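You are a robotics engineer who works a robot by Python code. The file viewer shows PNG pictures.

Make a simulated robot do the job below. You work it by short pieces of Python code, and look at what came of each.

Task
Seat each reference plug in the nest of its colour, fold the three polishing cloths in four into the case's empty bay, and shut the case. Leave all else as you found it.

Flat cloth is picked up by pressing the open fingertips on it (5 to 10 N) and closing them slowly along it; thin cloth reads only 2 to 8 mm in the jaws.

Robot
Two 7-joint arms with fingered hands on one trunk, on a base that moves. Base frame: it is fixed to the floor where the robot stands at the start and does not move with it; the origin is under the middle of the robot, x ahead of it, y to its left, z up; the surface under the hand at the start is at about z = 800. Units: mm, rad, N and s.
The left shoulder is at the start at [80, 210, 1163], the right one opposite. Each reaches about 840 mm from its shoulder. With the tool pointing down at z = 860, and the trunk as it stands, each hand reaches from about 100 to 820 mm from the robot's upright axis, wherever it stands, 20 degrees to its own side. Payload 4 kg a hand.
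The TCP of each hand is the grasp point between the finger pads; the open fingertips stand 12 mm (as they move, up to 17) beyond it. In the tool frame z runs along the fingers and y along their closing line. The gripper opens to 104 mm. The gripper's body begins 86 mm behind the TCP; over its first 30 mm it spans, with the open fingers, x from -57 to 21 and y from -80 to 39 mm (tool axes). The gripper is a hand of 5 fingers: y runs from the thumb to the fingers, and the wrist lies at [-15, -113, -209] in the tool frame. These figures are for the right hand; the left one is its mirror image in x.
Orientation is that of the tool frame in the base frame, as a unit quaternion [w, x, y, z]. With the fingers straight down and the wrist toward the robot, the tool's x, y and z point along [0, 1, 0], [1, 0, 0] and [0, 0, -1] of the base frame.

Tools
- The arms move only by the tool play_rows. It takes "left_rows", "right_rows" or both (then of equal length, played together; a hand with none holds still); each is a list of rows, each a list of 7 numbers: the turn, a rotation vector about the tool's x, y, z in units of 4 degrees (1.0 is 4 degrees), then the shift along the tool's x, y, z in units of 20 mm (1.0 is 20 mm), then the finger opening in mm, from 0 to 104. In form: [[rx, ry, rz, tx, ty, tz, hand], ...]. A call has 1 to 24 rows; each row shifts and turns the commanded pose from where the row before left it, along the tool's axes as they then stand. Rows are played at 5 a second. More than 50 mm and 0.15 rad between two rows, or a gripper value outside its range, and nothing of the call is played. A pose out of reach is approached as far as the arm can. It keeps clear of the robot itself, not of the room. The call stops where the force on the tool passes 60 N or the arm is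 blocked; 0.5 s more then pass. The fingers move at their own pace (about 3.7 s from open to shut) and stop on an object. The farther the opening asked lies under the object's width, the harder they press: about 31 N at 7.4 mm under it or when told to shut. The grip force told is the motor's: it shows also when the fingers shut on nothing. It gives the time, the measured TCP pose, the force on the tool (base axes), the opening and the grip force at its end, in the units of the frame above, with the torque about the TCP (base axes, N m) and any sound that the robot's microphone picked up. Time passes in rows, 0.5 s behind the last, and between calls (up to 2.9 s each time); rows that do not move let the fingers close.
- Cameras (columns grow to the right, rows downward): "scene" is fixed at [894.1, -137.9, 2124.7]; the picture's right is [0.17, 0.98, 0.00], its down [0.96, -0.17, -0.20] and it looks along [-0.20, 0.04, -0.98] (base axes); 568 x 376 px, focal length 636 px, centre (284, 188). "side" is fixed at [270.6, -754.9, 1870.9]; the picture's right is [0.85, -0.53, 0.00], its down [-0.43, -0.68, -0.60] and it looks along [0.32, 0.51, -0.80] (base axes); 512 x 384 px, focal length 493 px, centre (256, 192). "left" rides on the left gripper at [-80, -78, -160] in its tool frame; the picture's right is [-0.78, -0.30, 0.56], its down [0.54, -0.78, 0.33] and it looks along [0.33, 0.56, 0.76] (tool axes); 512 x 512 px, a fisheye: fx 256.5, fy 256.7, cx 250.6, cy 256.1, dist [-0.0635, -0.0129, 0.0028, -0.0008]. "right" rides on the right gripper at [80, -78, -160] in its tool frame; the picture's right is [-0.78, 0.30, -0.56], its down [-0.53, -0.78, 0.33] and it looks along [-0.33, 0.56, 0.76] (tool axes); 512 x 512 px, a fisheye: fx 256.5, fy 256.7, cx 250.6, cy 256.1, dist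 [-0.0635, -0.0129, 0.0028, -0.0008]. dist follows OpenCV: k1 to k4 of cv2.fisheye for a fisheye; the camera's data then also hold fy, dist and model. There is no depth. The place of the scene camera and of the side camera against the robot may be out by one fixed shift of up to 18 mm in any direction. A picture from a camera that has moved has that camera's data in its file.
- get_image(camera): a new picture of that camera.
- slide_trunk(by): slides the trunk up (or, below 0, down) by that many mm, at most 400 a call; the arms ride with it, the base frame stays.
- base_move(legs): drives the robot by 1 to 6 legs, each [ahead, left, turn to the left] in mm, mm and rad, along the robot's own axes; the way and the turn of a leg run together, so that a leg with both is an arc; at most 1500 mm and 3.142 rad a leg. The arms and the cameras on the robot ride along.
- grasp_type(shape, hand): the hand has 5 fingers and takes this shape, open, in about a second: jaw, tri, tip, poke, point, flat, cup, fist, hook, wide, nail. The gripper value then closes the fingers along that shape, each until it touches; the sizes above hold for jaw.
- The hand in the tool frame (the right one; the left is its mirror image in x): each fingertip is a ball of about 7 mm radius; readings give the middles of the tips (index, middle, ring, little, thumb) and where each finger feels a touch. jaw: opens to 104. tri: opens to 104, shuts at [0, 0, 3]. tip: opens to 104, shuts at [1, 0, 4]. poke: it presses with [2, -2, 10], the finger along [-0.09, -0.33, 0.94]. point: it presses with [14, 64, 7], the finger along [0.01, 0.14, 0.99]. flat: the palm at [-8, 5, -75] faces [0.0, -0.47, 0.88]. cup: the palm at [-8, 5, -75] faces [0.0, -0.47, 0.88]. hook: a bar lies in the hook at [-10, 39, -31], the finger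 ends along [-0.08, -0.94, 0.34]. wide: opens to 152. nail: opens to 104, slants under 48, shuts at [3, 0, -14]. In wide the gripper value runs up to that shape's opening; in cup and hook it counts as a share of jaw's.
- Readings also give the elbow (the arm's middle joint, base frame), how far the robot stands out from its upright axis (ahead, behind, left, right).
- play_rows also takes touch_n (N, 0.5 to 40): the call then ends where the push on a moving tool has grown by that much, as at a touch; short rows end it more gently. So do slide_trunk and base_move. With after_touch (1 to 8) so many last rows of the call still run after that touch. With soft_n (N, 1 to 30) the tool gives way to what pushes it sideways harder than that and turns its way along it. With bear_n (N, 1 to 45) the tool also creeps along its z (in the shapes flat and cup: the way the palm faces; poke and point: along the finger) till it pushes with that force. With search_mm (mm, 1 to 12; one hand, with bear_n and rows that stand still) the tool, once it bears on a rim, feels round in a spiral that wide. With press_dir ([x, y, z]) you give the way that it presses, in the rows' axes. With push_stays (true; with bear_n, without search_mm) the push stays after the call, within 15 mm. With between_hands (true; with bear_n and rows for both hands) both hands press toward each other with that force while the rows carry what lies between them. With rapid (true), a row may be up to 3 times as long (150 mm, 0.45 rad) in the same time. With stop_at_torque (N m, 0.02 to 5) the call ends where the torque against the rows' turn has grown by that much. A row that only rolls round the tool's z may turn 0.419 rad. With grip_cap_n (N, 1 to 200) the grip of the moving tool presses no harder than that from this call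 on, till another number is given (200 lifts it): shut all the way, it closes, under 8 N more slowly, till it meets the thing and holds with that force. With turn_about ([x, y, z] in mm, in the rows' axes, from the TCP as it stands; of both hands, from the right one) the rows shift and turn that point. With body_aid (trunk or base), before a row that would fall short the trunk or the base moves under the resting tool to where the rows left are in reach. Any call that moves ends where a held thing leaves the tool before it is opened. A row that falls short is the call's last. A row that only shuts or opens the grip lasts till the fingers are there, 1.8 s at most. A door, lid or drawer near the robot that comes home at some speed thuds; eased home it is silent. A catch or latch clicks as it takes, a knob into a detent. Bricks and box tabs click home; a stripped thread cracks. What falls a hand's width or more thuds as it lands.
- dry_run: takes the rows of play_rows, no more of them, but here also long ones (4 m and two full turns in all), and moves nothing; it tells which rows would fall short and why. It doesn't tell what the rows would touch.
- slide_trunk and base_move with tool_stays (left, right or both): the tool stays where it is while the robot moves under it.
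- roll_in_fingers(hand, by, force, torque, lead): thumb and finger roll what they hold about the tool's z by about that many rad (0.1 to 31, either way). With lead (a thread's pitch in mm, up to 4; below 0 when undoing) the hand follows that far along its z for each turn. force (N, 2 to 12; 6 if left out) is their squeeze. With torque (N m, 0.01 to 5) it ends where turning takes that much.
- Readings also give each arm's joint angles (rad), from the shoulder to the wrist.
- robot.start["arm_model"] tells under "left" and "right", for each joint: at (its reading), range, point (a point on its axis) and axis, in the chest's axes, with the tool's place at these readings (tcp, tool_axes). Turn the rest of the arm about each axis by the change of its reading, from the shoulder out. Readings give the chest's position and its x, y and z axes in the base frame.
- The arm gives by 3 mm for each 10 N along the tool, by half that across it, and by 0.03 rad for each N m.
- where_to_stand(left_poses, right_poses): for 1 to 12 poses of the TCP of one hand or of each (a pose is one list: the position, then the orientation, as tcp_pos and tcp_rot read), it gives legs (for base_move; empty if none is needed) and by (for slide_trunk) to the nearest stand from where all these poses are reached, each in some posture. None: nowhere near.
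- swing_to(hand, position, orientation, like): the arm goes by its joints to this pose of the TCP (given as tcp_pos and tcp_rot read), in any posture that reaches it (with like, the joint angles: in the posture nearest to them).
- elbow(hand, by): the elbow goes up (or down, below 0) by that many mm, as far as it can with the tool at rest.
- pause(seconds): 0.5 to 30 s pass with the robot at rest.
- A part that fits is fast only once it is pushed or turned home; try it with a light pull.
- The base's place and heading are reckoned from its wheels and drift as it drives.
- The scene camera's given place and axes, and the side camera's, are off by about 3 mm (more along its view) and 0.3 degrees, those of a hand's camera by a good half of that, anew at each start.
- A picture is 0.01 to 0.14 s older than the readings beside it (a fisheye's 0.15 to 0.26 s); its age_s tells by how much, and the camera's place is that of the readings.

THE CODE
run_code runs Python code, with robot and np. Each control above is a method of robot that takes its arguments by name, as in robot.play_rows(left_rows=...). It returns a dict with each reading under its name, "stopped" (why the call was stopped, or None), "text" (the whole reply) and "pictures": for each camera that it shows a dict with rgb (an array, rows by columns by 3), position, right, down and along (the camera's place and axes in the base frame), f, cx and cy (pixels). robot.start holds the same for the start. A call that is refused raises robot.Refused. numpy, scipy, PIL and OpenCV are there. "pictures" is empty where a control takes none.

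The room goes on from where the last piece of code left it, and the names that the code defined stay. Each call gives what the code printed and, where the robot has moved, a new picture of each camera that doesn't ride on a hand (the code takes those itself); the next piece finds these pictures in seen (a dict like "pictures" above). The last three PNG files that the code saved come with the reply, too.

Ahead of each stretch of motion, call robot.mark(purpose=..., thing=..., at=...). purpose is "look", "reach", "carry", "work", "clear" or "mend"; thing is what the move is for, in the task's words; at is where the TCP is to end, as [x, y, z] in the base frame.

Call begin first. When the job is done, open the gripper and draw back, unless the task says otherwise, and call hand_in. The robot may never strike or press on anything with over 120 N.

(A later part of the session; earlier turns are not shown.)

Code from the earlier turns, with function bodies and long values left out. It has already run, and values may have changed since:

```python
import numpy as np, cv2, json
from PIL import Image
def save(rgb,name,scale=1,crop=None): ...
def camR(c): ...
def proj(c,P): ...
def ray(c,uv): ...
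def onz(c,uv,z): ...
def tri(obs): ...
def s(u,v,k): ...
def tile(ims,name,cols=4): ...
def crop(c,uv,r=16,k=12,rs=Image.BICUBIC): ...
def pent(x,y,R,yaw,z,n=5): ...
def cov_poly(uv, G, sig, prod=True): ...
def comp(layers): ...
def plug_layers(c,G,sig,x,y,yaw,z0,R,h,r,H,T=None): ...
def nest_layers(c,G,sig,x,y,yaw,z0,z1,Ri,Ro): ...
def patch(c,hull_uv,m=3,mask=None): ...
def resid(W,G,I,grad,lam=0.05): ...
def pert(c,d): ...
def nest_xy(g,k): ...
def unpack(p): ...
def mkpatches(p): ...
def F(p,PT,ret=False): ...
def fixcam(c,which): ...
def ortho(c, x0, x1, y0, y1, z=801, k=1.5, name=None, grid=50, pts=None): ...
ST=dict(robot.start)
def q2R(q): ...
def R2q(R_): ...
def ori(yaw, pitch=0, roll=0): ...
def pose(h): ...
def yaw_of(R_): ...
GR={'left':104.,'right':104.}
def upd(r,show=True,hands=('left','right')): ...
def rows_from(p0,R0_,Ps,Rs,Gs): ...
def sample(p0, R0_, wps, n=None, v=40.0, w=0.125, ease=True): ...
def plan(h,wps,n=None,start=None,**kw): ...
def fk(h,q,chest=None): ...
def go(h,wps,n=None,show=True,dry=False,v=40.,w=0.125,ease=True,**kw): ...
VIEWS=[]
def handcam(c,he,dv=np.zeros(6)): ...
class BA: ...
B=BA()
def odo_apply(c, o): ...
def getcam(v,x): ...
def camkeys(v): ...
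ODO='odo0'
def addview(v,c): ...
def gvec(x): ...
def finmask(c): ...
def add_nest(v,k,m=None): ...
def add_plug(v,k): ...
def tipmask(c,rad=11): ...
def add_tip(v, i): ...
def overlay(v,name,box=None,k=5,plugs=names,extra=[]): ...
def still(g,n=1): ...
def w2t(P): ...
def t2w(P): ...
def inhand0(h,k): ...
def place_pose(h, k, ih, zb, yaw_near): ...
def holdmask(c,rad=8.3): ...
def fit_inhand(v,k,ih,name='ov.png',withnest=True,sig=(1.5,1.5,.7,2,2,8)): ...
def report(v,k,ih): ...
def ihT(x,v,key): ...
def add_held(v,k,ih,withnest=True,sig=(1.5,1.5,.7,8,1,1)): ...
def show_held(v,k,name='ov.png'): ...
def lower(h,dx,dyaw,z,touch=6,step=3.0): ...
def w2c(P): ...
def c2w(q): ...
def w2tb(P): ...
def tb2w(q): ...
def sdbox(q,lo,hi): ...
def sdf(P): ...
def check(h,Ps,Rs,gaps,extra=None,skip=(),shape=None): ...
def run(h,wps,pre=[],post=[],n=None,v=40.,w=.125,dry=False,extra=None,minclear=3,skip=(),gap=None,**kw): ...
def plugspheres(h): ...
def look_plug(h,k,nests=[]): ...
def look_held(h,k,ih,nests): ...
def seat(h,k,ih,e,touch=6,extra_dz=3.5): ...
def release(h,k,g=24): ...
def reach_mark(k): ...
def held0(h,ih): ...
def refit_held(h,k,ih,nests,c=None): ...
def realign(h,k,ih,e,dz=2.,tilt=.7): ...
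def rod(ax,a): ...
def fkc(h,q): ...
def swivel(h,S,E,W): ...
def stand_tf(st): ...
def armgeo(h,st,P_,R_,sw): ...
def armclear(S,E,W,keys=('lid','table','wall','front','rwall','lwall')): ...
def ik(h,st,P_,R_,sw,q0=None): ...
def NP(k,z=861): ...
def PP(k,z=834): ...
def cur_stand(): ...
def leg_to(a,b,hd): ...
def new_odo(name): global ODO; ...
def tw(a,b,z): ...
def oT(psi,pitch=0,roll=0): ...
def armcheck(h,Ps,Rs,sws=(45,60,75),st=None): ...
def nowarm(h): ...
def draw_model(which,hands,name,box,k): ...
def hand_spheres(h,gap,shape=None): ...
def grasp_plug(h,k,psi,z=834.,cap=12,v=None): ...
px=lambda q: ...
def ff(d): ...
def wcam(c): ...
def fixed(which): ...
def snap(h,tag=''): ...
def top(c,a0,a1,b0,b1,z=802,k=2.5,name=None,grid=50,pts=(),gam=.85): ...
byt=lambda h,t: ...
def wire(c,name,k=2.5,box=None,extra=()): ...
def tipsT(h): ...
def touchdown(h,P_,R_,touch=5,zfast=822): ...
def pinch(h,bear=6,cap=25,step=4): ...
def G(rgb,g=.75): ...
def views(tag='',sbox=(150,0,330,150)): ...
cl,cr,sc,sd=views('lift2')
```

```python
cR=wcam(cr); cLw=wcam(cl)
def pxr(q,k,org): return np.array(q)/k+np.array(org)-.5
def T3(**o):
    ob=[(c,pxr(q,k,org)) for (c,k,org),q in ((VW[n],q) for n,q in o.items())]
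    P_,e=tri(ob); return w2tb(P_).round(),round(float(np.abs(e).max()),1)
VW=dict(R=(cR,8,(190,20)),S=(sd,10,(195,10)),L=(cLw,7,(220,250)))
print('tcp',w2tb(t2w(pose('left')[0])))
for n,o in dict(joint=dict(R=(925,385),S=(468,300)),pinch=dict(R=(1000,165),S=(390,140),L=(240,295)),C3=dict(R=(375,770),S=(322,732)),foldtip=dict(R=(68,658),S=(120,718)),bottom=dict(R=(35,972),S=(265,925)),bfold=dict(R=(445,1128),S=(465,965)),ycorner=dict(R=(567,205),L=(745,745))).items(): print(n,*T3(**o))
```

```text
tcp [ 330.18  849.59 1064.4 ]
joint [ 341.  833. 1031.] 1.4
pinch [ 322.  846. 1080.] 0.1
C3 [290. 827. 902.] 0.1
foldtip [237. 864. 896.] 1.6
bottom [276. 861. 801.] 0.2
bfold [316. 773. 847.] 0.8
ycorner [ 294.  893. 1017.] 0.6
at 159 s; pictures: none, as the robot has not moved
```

```python
robot.mark(purpose='mend',thing='white and yellow polishing cloths, caught on each other',at=[float(x) for x in tw(130,880,930)])
run('left',[(tw(220,868,1015),oT(-65)),(tw(125,882,930),oT(-60))],v=35)
upd(robot.grasp_type(shape='tip',hand='right'),hands=('right',)); GR['right']=104; print(ST['right_fingertips'],ST['left_fingertips'])
cl,cr,sc,sd=views('lay1',sbox=(130,0,330,170))
```

```text
10 rows; clear {} | ['every row is in reach']
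t 161.1 stopped: None
  left [652.7 342.6 930.2] yaw -74.1 z [ 0. -0. -1.] F [0.9, 0.7, -0.9] gap 0.4 grip 25.4 elbow [570.0, 747.0, 1100.0]
    left joints allow a turn about the tool's z of : [3.316, -2.443]
  err [-0.72  0.83  0.2 ] [-0.11 -0.02  0.02]
t 162.0 stopped: None
  right [574.2  60.  946. ] yaw 20.9 z [-0.  0. -1.] F [0.3, 0.8, 1.7] gap 101.5 grip 0.2 elbow [249.0, -187.0, 1207.0]
[[0.7, 56.7, 2.2], [-9.1, -2.8, -45.5], [-24.5, -6.9, -55.2], [-37.0, -8.3, -62.2], [0.3, -59.2, 2.0]] [[-8.8, 8.2, 4.6], [10.2, -5.5, -4.8], [25.2, -4.3, -66.2], [36.3, -6.2, -70.7], [1.1, 5.3, -2.6]]
at 162 s; pictures: scene, side, hands.png, fixed.png
```

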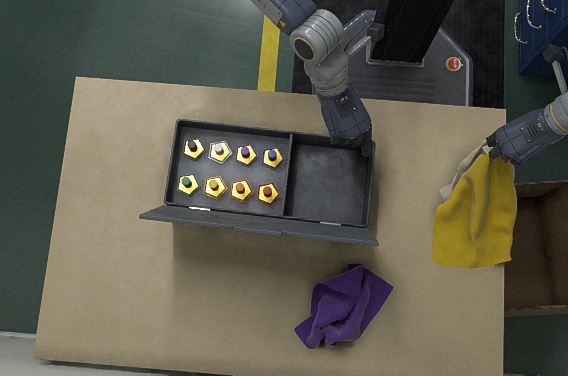

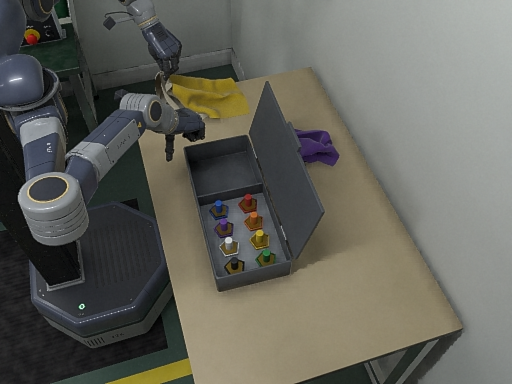

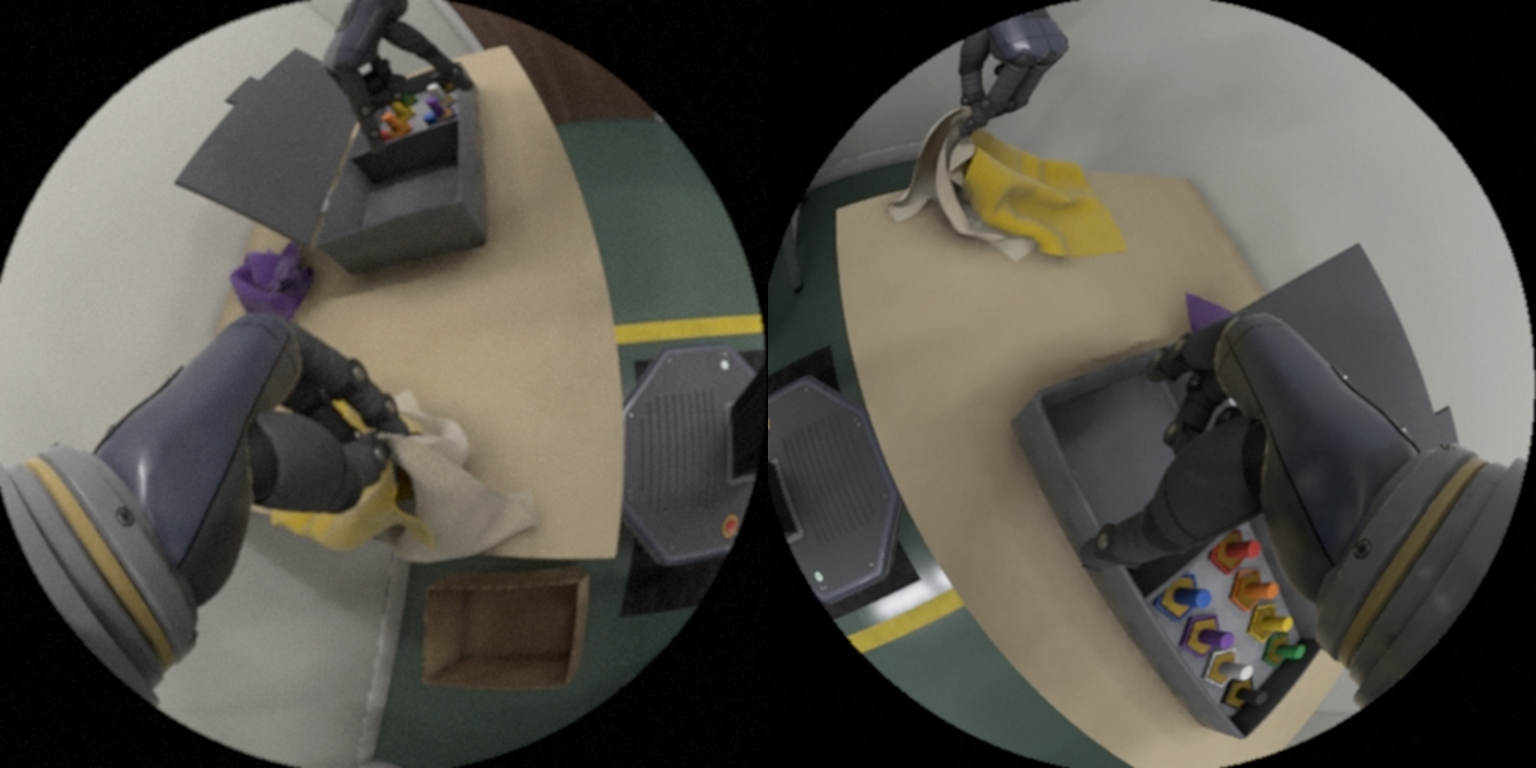

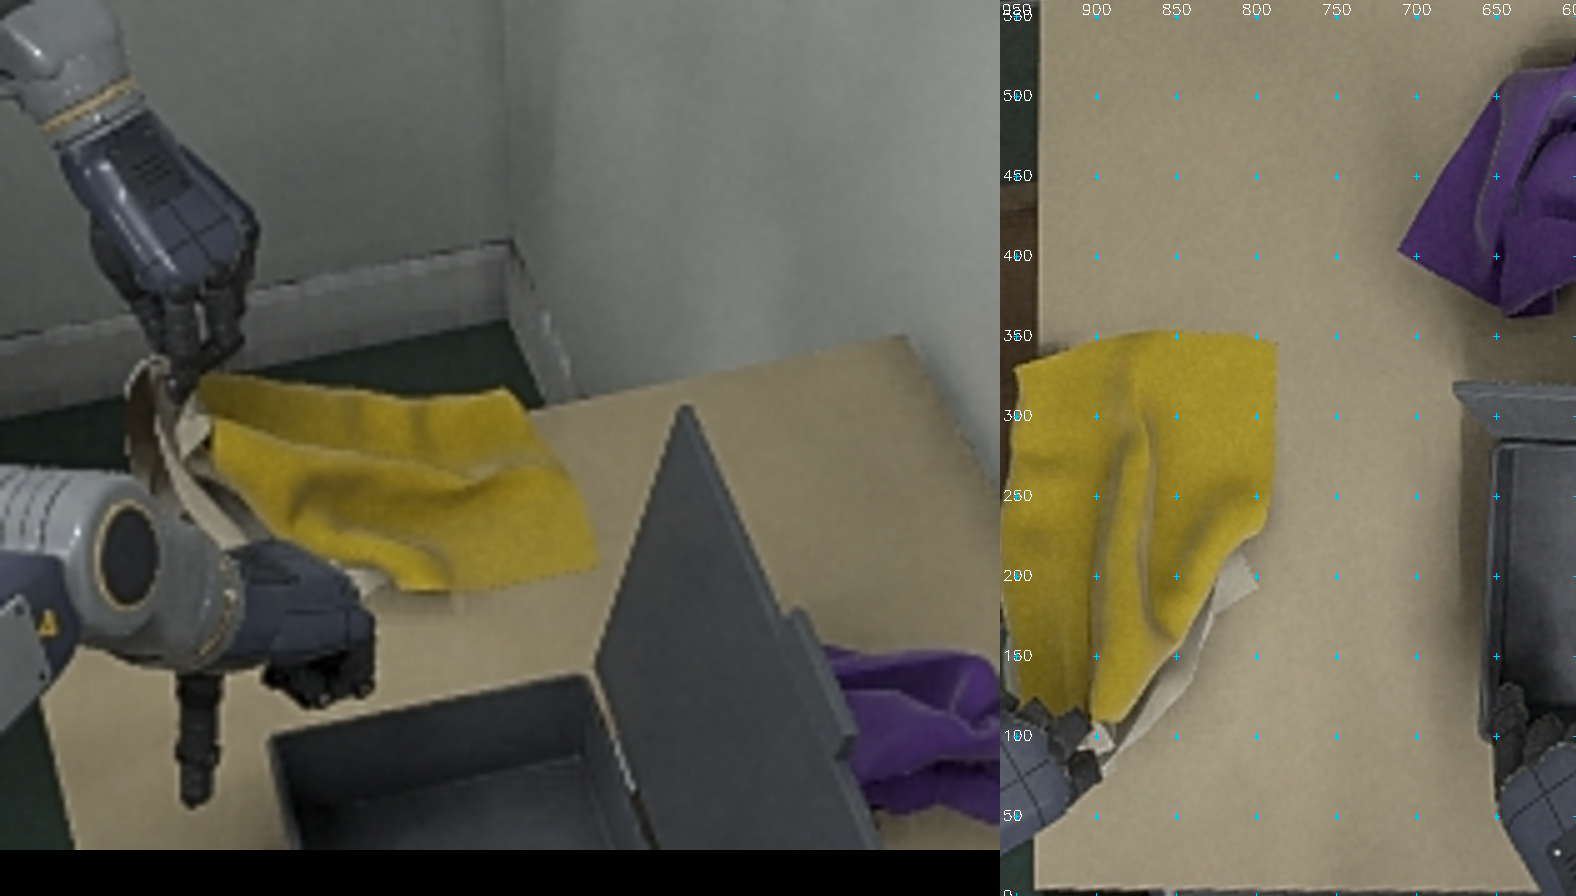

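```python
def hh_clear(PL_,RL_,gl,PR_,RR_,gr):
    best=(1e9,)
    for i in range(len(PL_)):
        A=hand_spheres('left',gl[i]); Bq=hand_spheres('right',gr[i]); a=RL_[i].apply(A[:,:3])+PL_[i]; b=RR_[i].apply(Bq[:,:3])+PR_[i]
        D=np.linalg.norm(a[:,None]-b[None],axis=2)-A[:,3:4]-Bq[:,3][None]; j=np.unravel_index(D.argmin(),D.shape)
        if D[j]<best[0]: best=(round(float(D[j])),i,tuple(A[j[0],:3].astype(int).tolist()),tuple(Bq[j[1],:3].astype(int).tolist()))
    return best
def run2(lw=None,rw=None,n=None,v=40.,w=.125,dry=False,minclear=3,skip=('table',),post=None,ease=True,**kw):
    W={'left':lw,'right':rw}; 
    n=n or max(len(plan(h,W[h],v=v,w=w,ease=ease)[0]) for h in W if W[h])
    rows={};Pq={};Rq={};gq={};ok=True
    for h in W:
        if W[h]:
            rows[h],Pq[h],Rq[h]=plan(h,W[h],n,v=v,w=w,ease=ease); gq[h]=[max(r_[6],2) for r_ in rows[h]]
            ck=check(h,Pq[h],Rq[h],gq[h],skip=skip); sw=nowarm(h)[0]; ac,Dm=armcheck(h,Pq[h],Rq[h],sws=(sw-15,sw)); print(h,'clear',ck,'arm',ac,'Dmax',Dm)
            ok&=all(v_[0]>=minclear for v_ in ck.values()) and all(a_[0]>=10 for a_ in ac.values())
            if post: rows[h]=rows[h]+post[h]
        else:
            p_,R_=pose(h); Pq[h]=[p_]*n; Rq[h]=[R_]*n; gq[h]=[ST[h+'_finger_gap']]*n
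    hc=hh_clear(Pq['left'],Rq['left'],gq['left'],Pq['right'],Rq['right'],gq['right'])
    args={h+'_rows':rows[h] for h in rows}
    dr=robot.dry_run(**{k:r_[:24] for k,r_ in args.items()})['text'].split('\n'); print(n,'rows; hands apart',hc,[x for x in dr if 'fingertips' not in x])
    if dry: return
    assert ok and hc[0]>=5 and dr[0]=='every row is in reach'
    r=robot.play_rows(**args,**kw)
    for h in rows: GR[h]=rows[h][-1][6]
    upd(r,False); brief(r,rows.keys()); return r
def brief(r=None,hands=('left','right')):
    if r is not None:
        print('t',r.get('clock'),'stopped',r['stopped'],[l for l in r['text'].split('\n') if any(w_ in l for w_ in('sound','heard','click','thud','short'))])
    for h in hands:
        p_,R_=pose(h); print('  ',h,'T',w2tb(t2w(p_)).round(1),'psi %.1f'%(yaw_of(R_)+14.5+B.x[ODO][2]),'F',ST[h+'_wrist_force'],'gap',ST[h+'_finger_gap'],'grip',ST[h+'_grasp_force'],'sw',nowarm(h)[0],'tips',[ST[h+'_fingertips'][i] for i in(0,4)])
robot.mark(purpose='reach',thing='yellow polishing cloth',at=[float(x) for x in tw(330,806,812)])
run2(lw=[(tw(102,885,872),oT(-62))],rw=[(tw(200,735,925),oT(30),32),(tw(315,798,875),oT(22),32),(tw(330,806,850),oT(22),32)])
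cl,cr,sc,sd=views('pre Y1',sbox=(130,0,330,170))
top(wcam(cr),250,420,720,900,k=6,name='b.png',grid=25,pts=tipsT('right')[[0,4]])
```

```text
left clear {} arm {64: (238.0, 'table', 10), 79: (238.0, 'table', 10)} Dmax 258
right clear {} arm {85: (106.0, 'lid', 10), 100: (106.0, 'lid', 10)} Dmax 458
11 rows; hands apart (62, 10, (42, 24, -76), (86, -88, -173)) ['every row is in reach']
t 165.3 stopped None []
   left T [102.6 885.1 871.7] psi -62.2 F [0.6, 1.8, -0.7] gap 0.4 grip 24.8 sw 79 tips [[-8.8, 8.2, 4.6], [1.1, 5.3, -2.6]]
   right T [329.9 806.4 849.9] psi 22.1 F [0.6, 0.7, 0.8] gap 33.8 grip 0.1 sw 94 tips [[-0.3, 23.7, 3.8], [0.5, -24.4, 3.1]]
at 165 s; pictures: scene, side, hands.png, fixed.png, b.png
```

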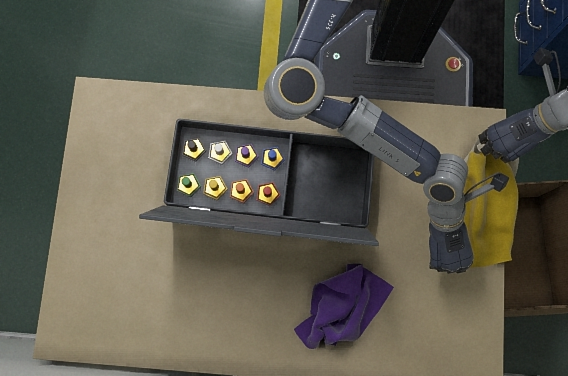

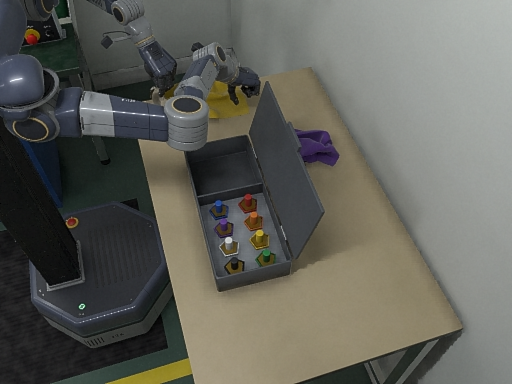

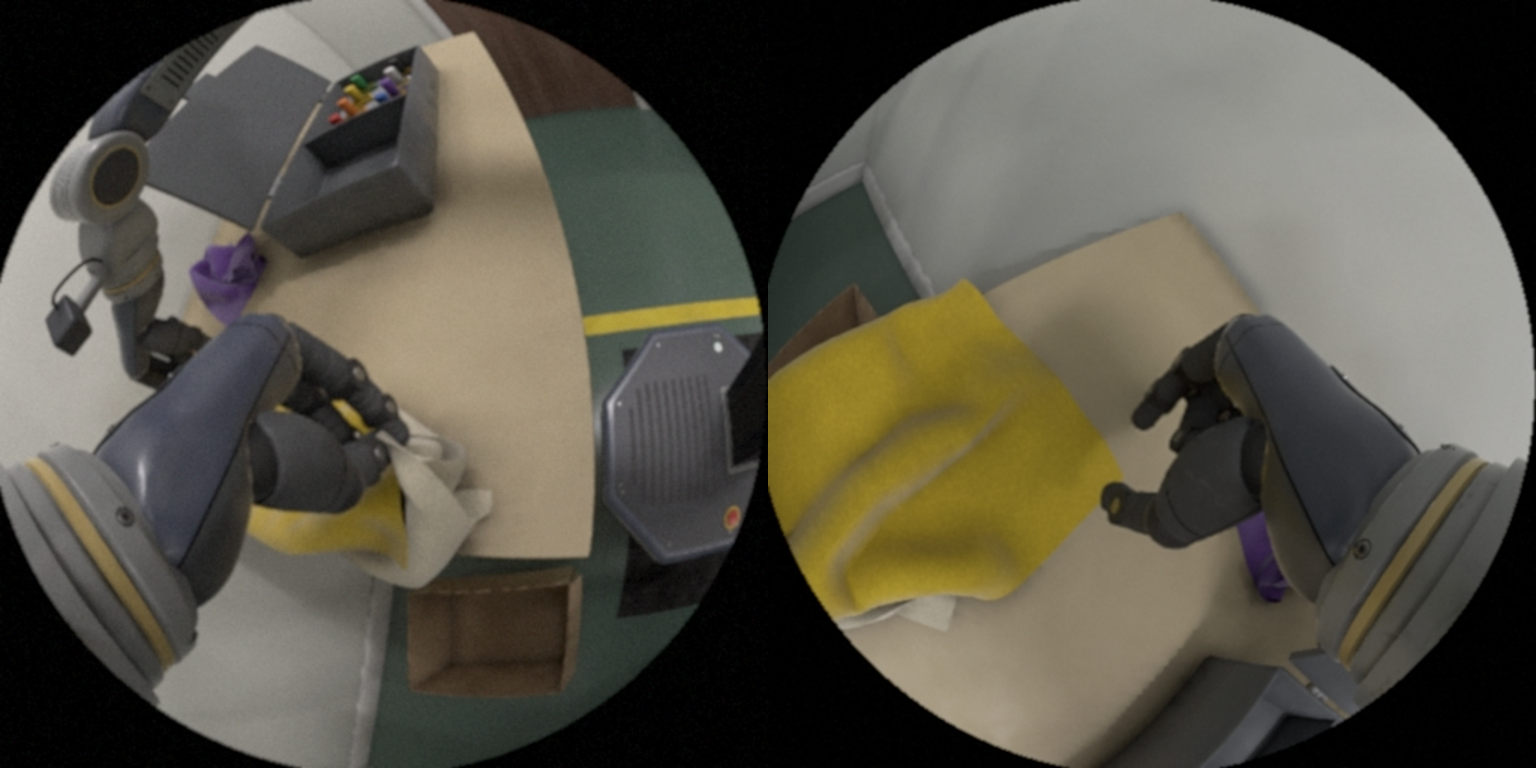

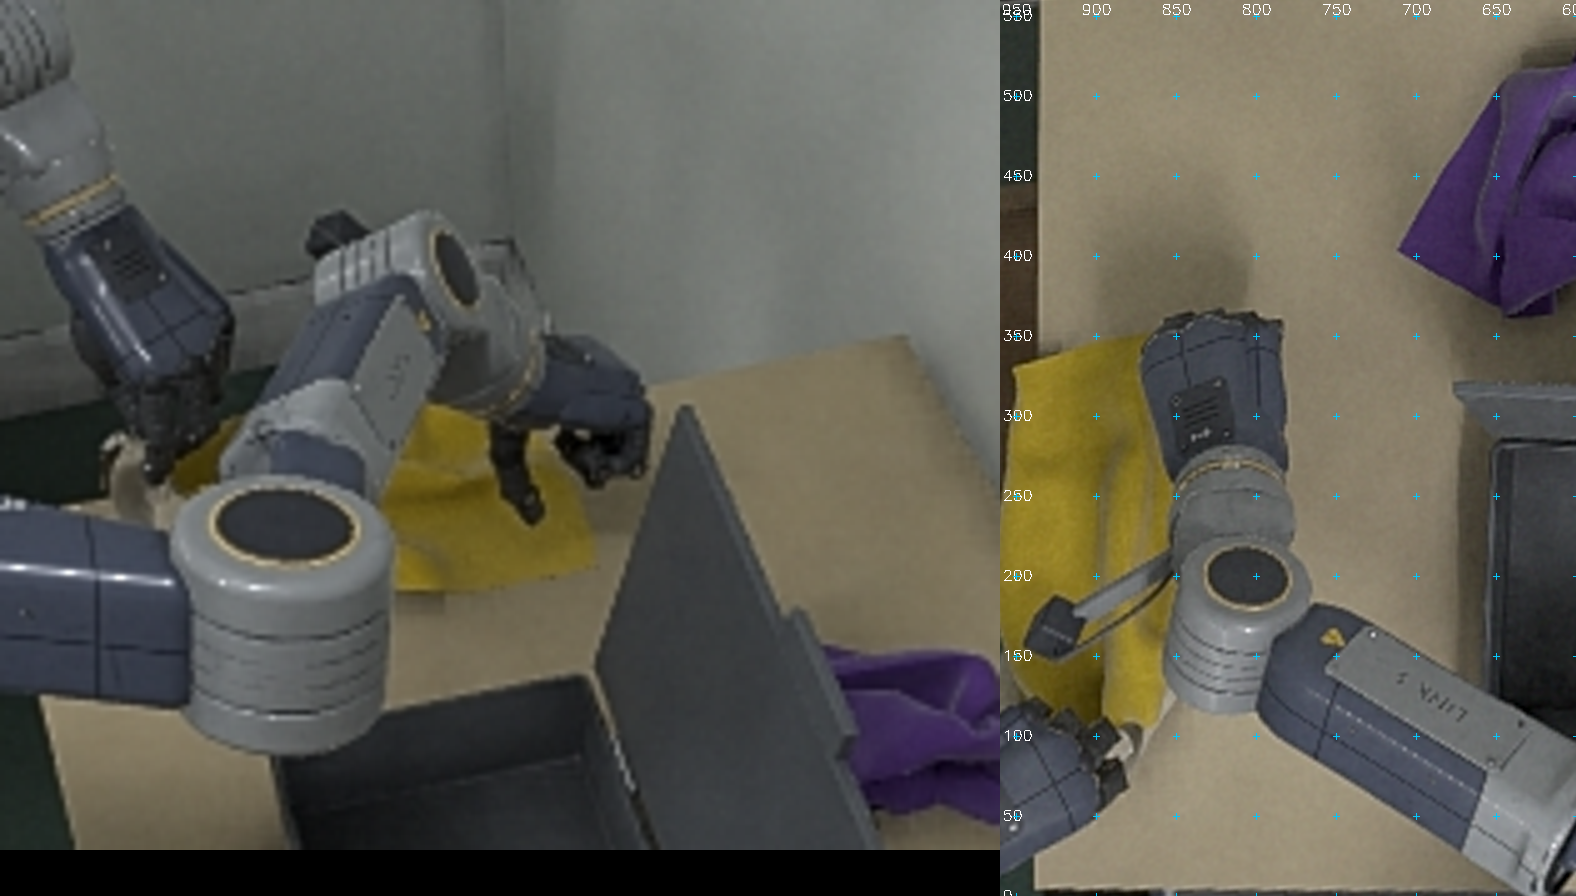

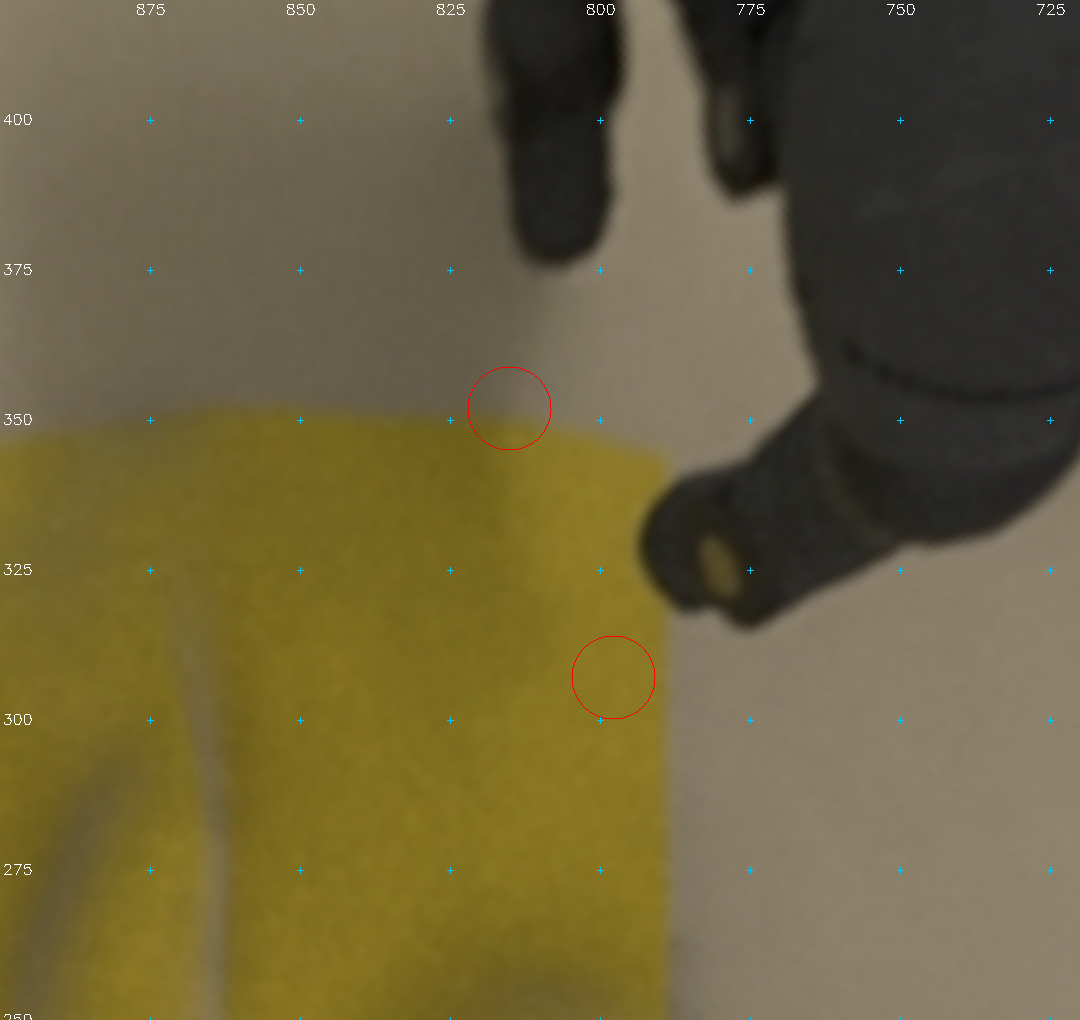

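```python
touchdown('right',tw(335,806,805),oT(12)); print(tipsT('right')[[0,4]])
pinch('right',cap=12)
c=snap('right','pinch Y1'); save(G(c['rgb']),'b.png',5,(130,220,320,400))
```

```text
clear {}
t 168.0 stopped: stopped in row 8 (right hand): the force on the tool changed by as much as was asked; the commanded pose now lies on the row's line, as far along as the tool got
  right [839.6 217.1 812.9] yaw -2.1 z [ 0.  0. -1.] F [0.9, 0.4, 3.8] gap 32.8 grip 0.0 elbow [551.0, -26.0, 1102.0]
    right joints allow a turn about the tool's z of : [1.571, -1.745]
    stopped in row 8 (right hand) : the force on the tool changed by as much as was asked; the commanded pose now lies on the row's line, as far along as the tool got
[[359.21 811.14 809.13]
 [311.99 801.91 809.77]]
t 171.1 stopped: None
  right [839.1 217.  810.7] yaw -2.3 z [ 0.  0. -1.] F [-0.3, -0.9, 7.4] gap 11.5 grip 12.1 elbow [551.0, -26.0, 1100.0]
    left_mean force : [-0.01, 1.97, -0.48]
    right_mean force : [0.42, -0.06, 5.22]
    right joints allow a turn about the tool's z of : [1.571, -1.745]
[[1.6, 6.7, 1.5], [-7.1, -1.8, -58.5], [-24.3, -3.7, -65.7], [-37.3, -5.8, -69.5], [1.4, -6.0, 0.2]]
at 171 s; pictures: scene, side, b.png
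```

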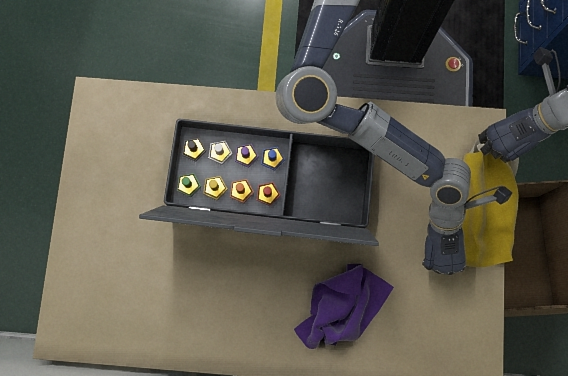

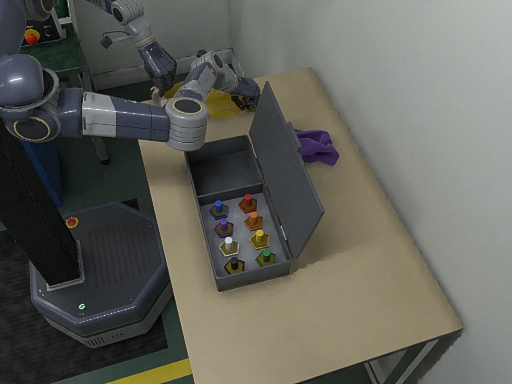

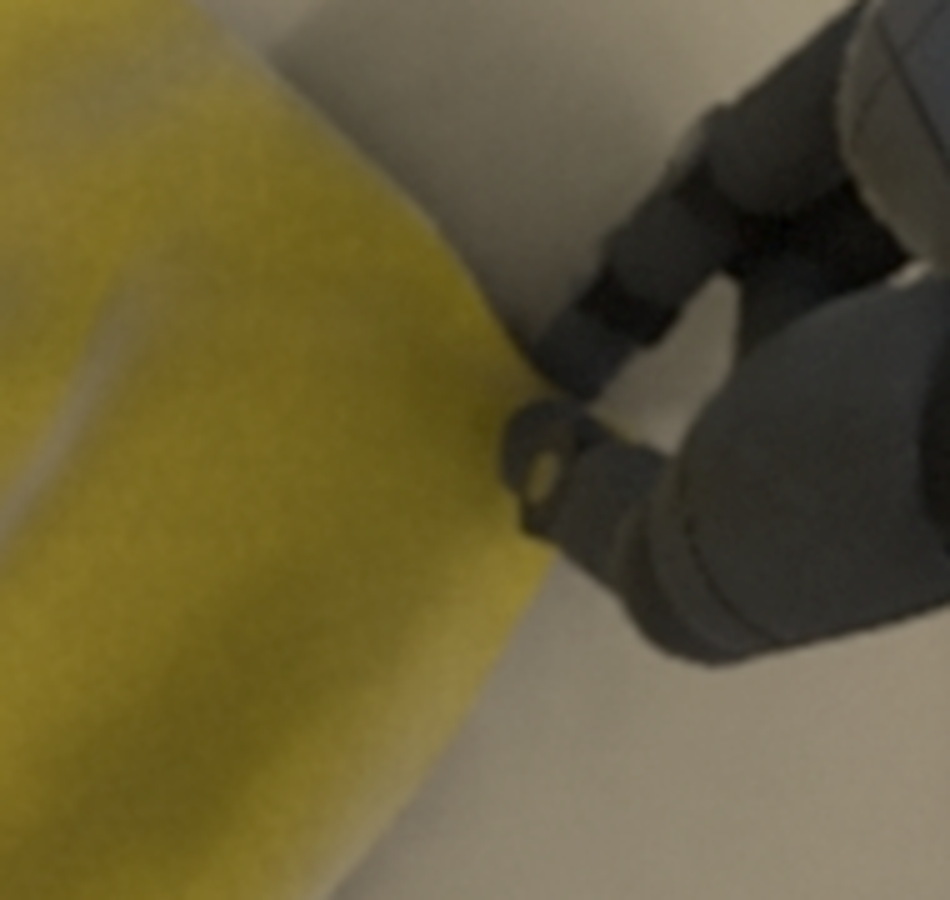

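```python
p0_=pose('right')[0]
run2(rw=[(p0_+[0,0,35],None)],v=15)
c=snap('right','test Y1'); save(G(c['rgb']),'b.png',4,(80,170,340,420))
save(G(snap('left','t')['rgb']),'L.png',4,(0,100,260,400))
```

```text
right clear {} arm {78: (112.0, 'lid', 0), 93: (112.0, 'lid', 0)} Dmax 471
5 rows; hands apart (49, 0, (42, 24, -76), (86, -88, -173)) ['every row is in reach']
t 172.5 stopped None []
   right T [334.7 806.7 842.4] psi 12.0 F [-0.1, -0.1, 0.8] gap 11.5 grip 11.5 sw 92 tips [[1.6, 6.7, 1.5], [1.4, -6.0, 0.2]]
at 172 s; pictures: scene, side, b.png, L.png
```

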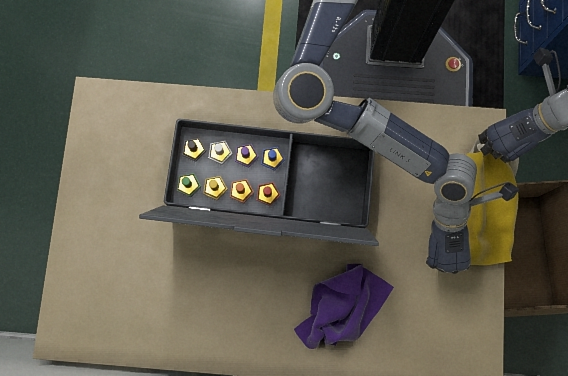

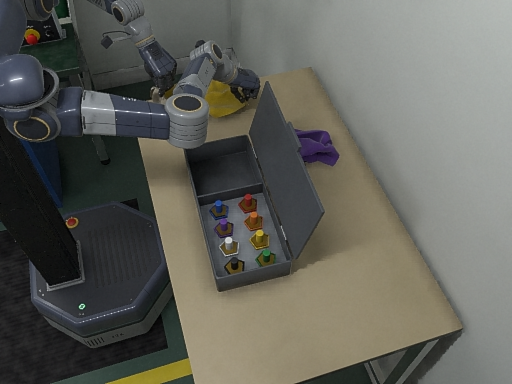

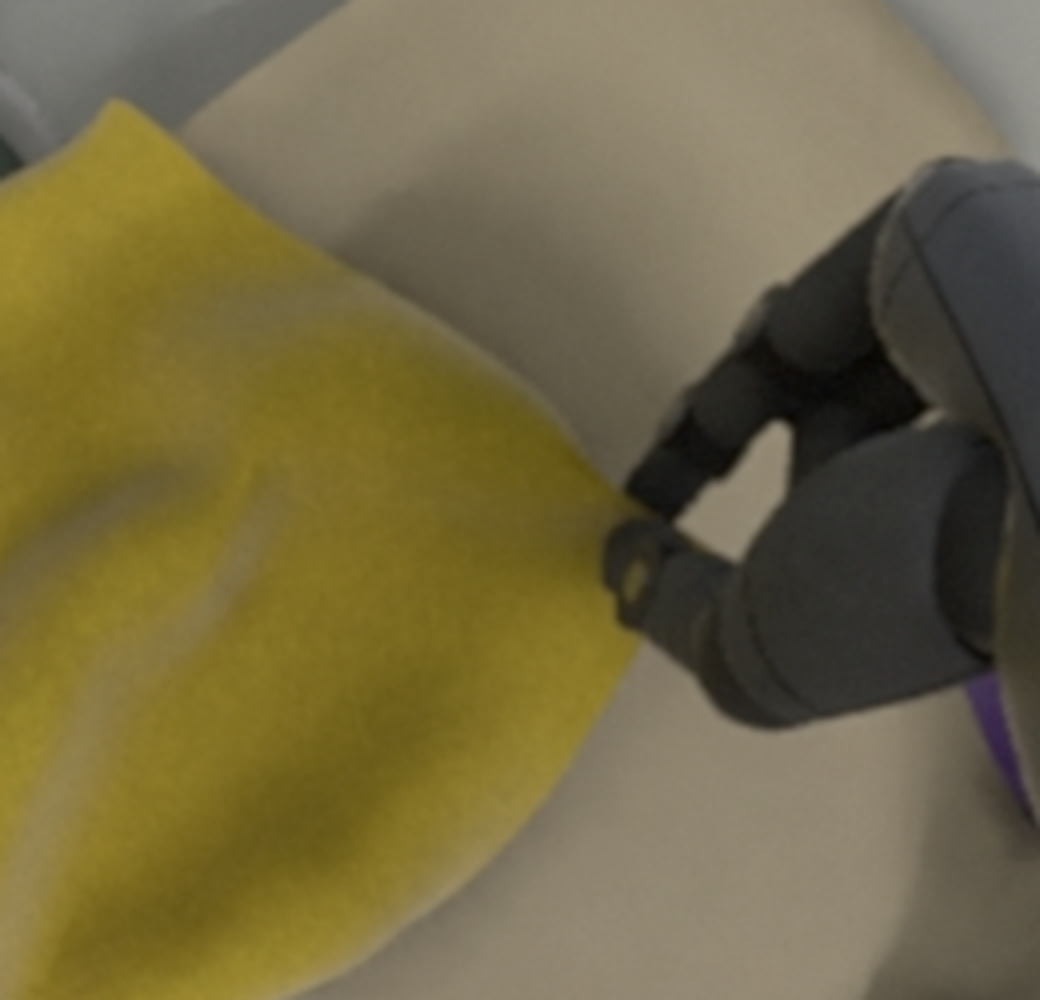

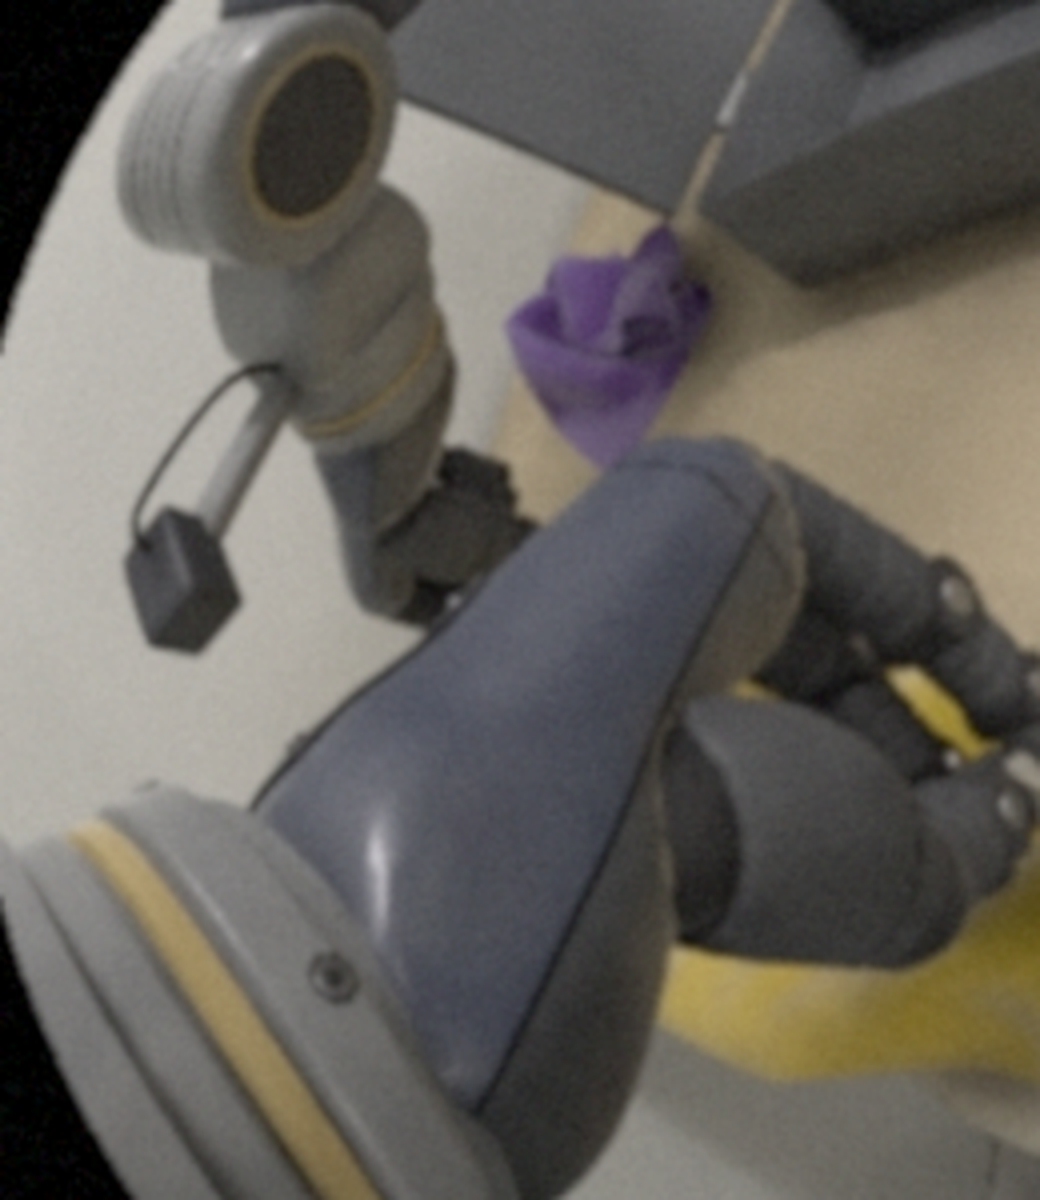

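```python
run2(lw=[(tw(65,915,925),oT(-62))],rw=[(tw(368,745,875),oT(10))],v=12,touch_n=6)
cl,cr,sc,sd=views('pull',sbox=(130,0,330,170))
```

```text
left clear {} arm {64: (241.0, 'table', 0), 79: (241.0, 'table', 0)} Dmax 251
right clear {} arm {77: (67.0, 'lid', 8), 92: (67.0, 'lid', 8)} Dmax 465
9 rows; hands apart (66, 0, (42, 24, -76), (86, -88, -173)) ['every row is in reach']
t 175.8 stopped stopped in row 8 (left hand): the force on the tool changed by as much as was asked; the commanded pose now lies on the row's line, as far along as the tool got []
   left T [ 73.4 908.7 913.1] psi -62.2 F [1.9, 0.1, -2.2] gap 0.4 grip 24.7 sw 80 tips [[-8.8, 8.2, 4.6], [0.7, 6.4, -2.4]]
   right T [360.  759.4 869. ] psi 10.5 F [-2.5, 2.6, 1.8] gap 10.8 grip 11.8 sw 93 tips [[1.6, 6.7, 1.5], [1.4, -6.0, 0.2]]
at 176 s; pictures: scene, side, hands.png, fixed.png
```

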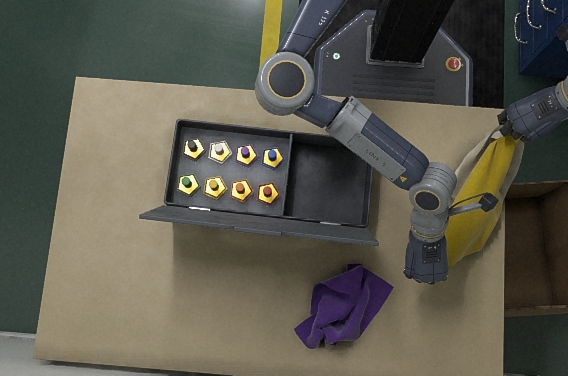

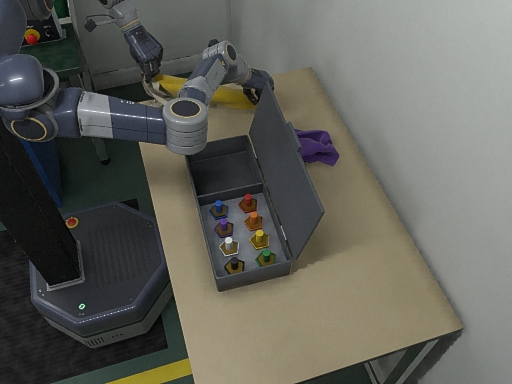

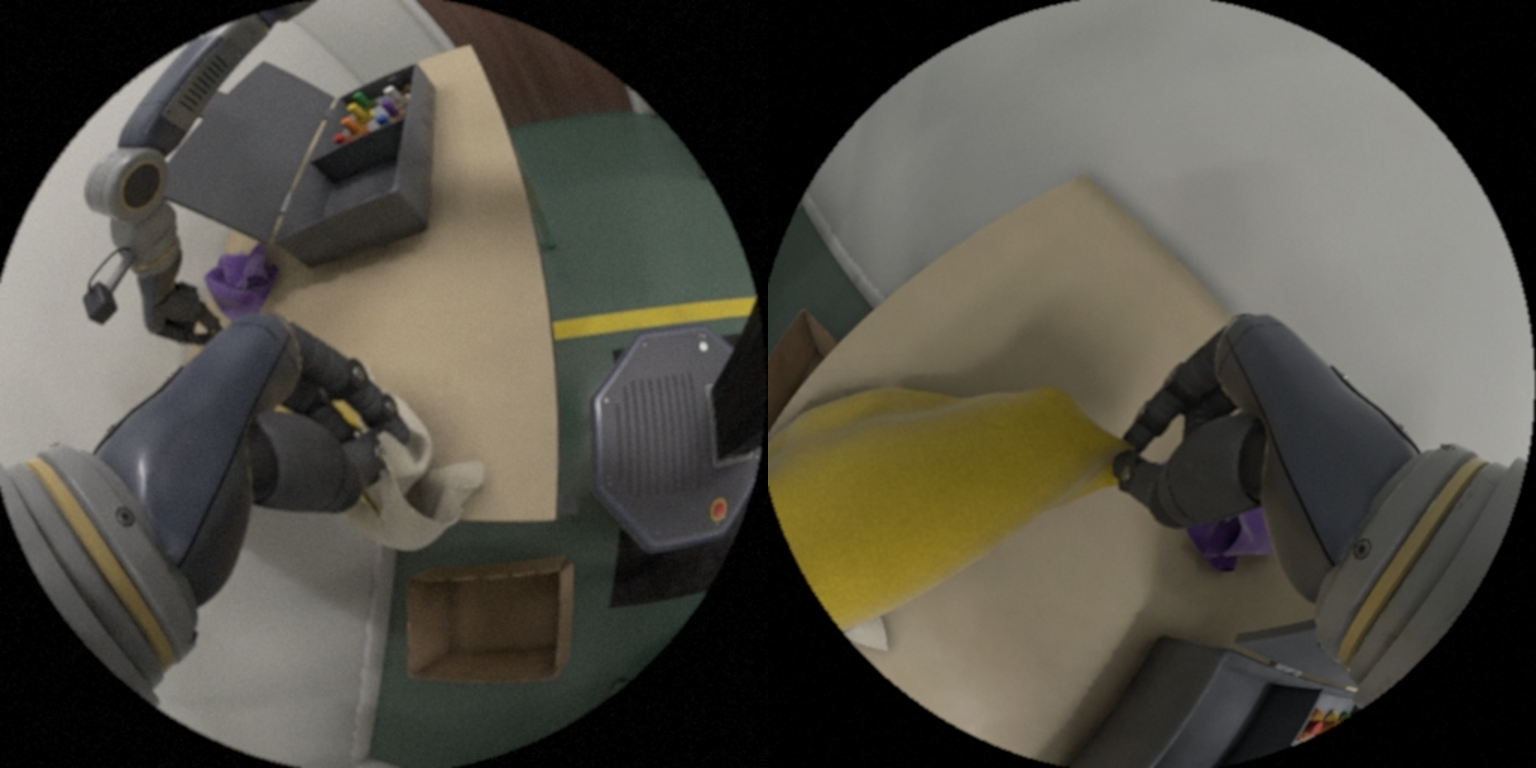

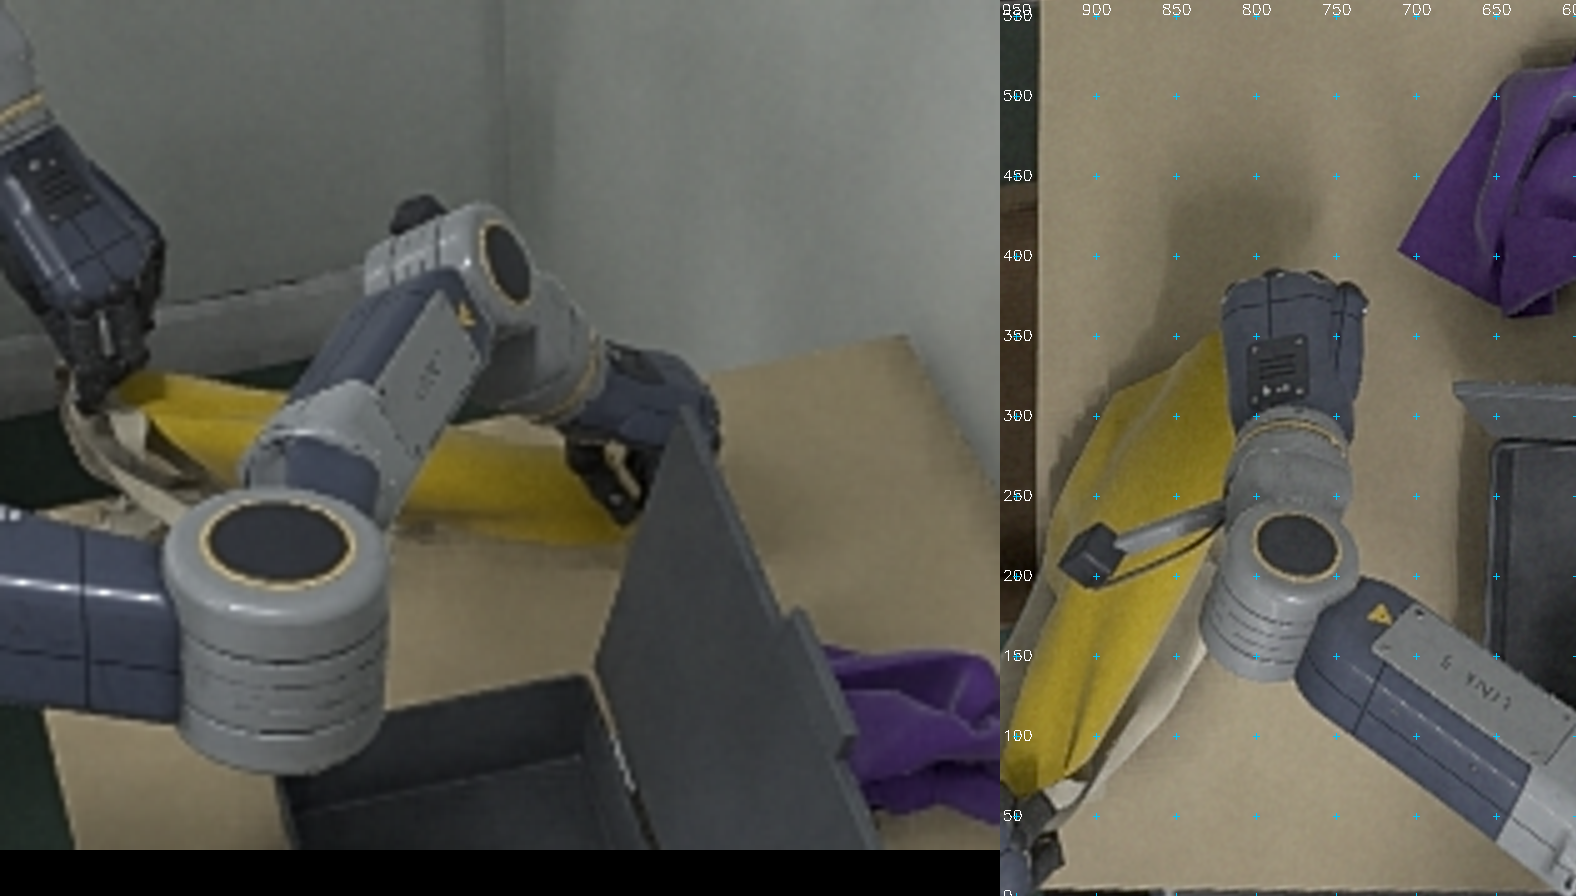

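```python
save(sd['rgb'],'s.png',14,(130,55,200,115)); save(G(sc['rgb']),'R.png',14,(470,100,545,180)); save(G(cl['rgb']),'L.png',8,(180,240,330,380))
print(ST['left_fingertips'])
for i in range(3): print(robot.get_image(camera='left')['text'])
```

```text
[[-8.8, 8.2, 4.6], [10.2, -4.1, -4.5], [25.2, -4.3, -66.2], [36.3, -6.2, -70.7], [0.7, 6.4, -2.4]]
taken
taken
taken
at 176 s; pictures: s.png, R.png, L.png
```

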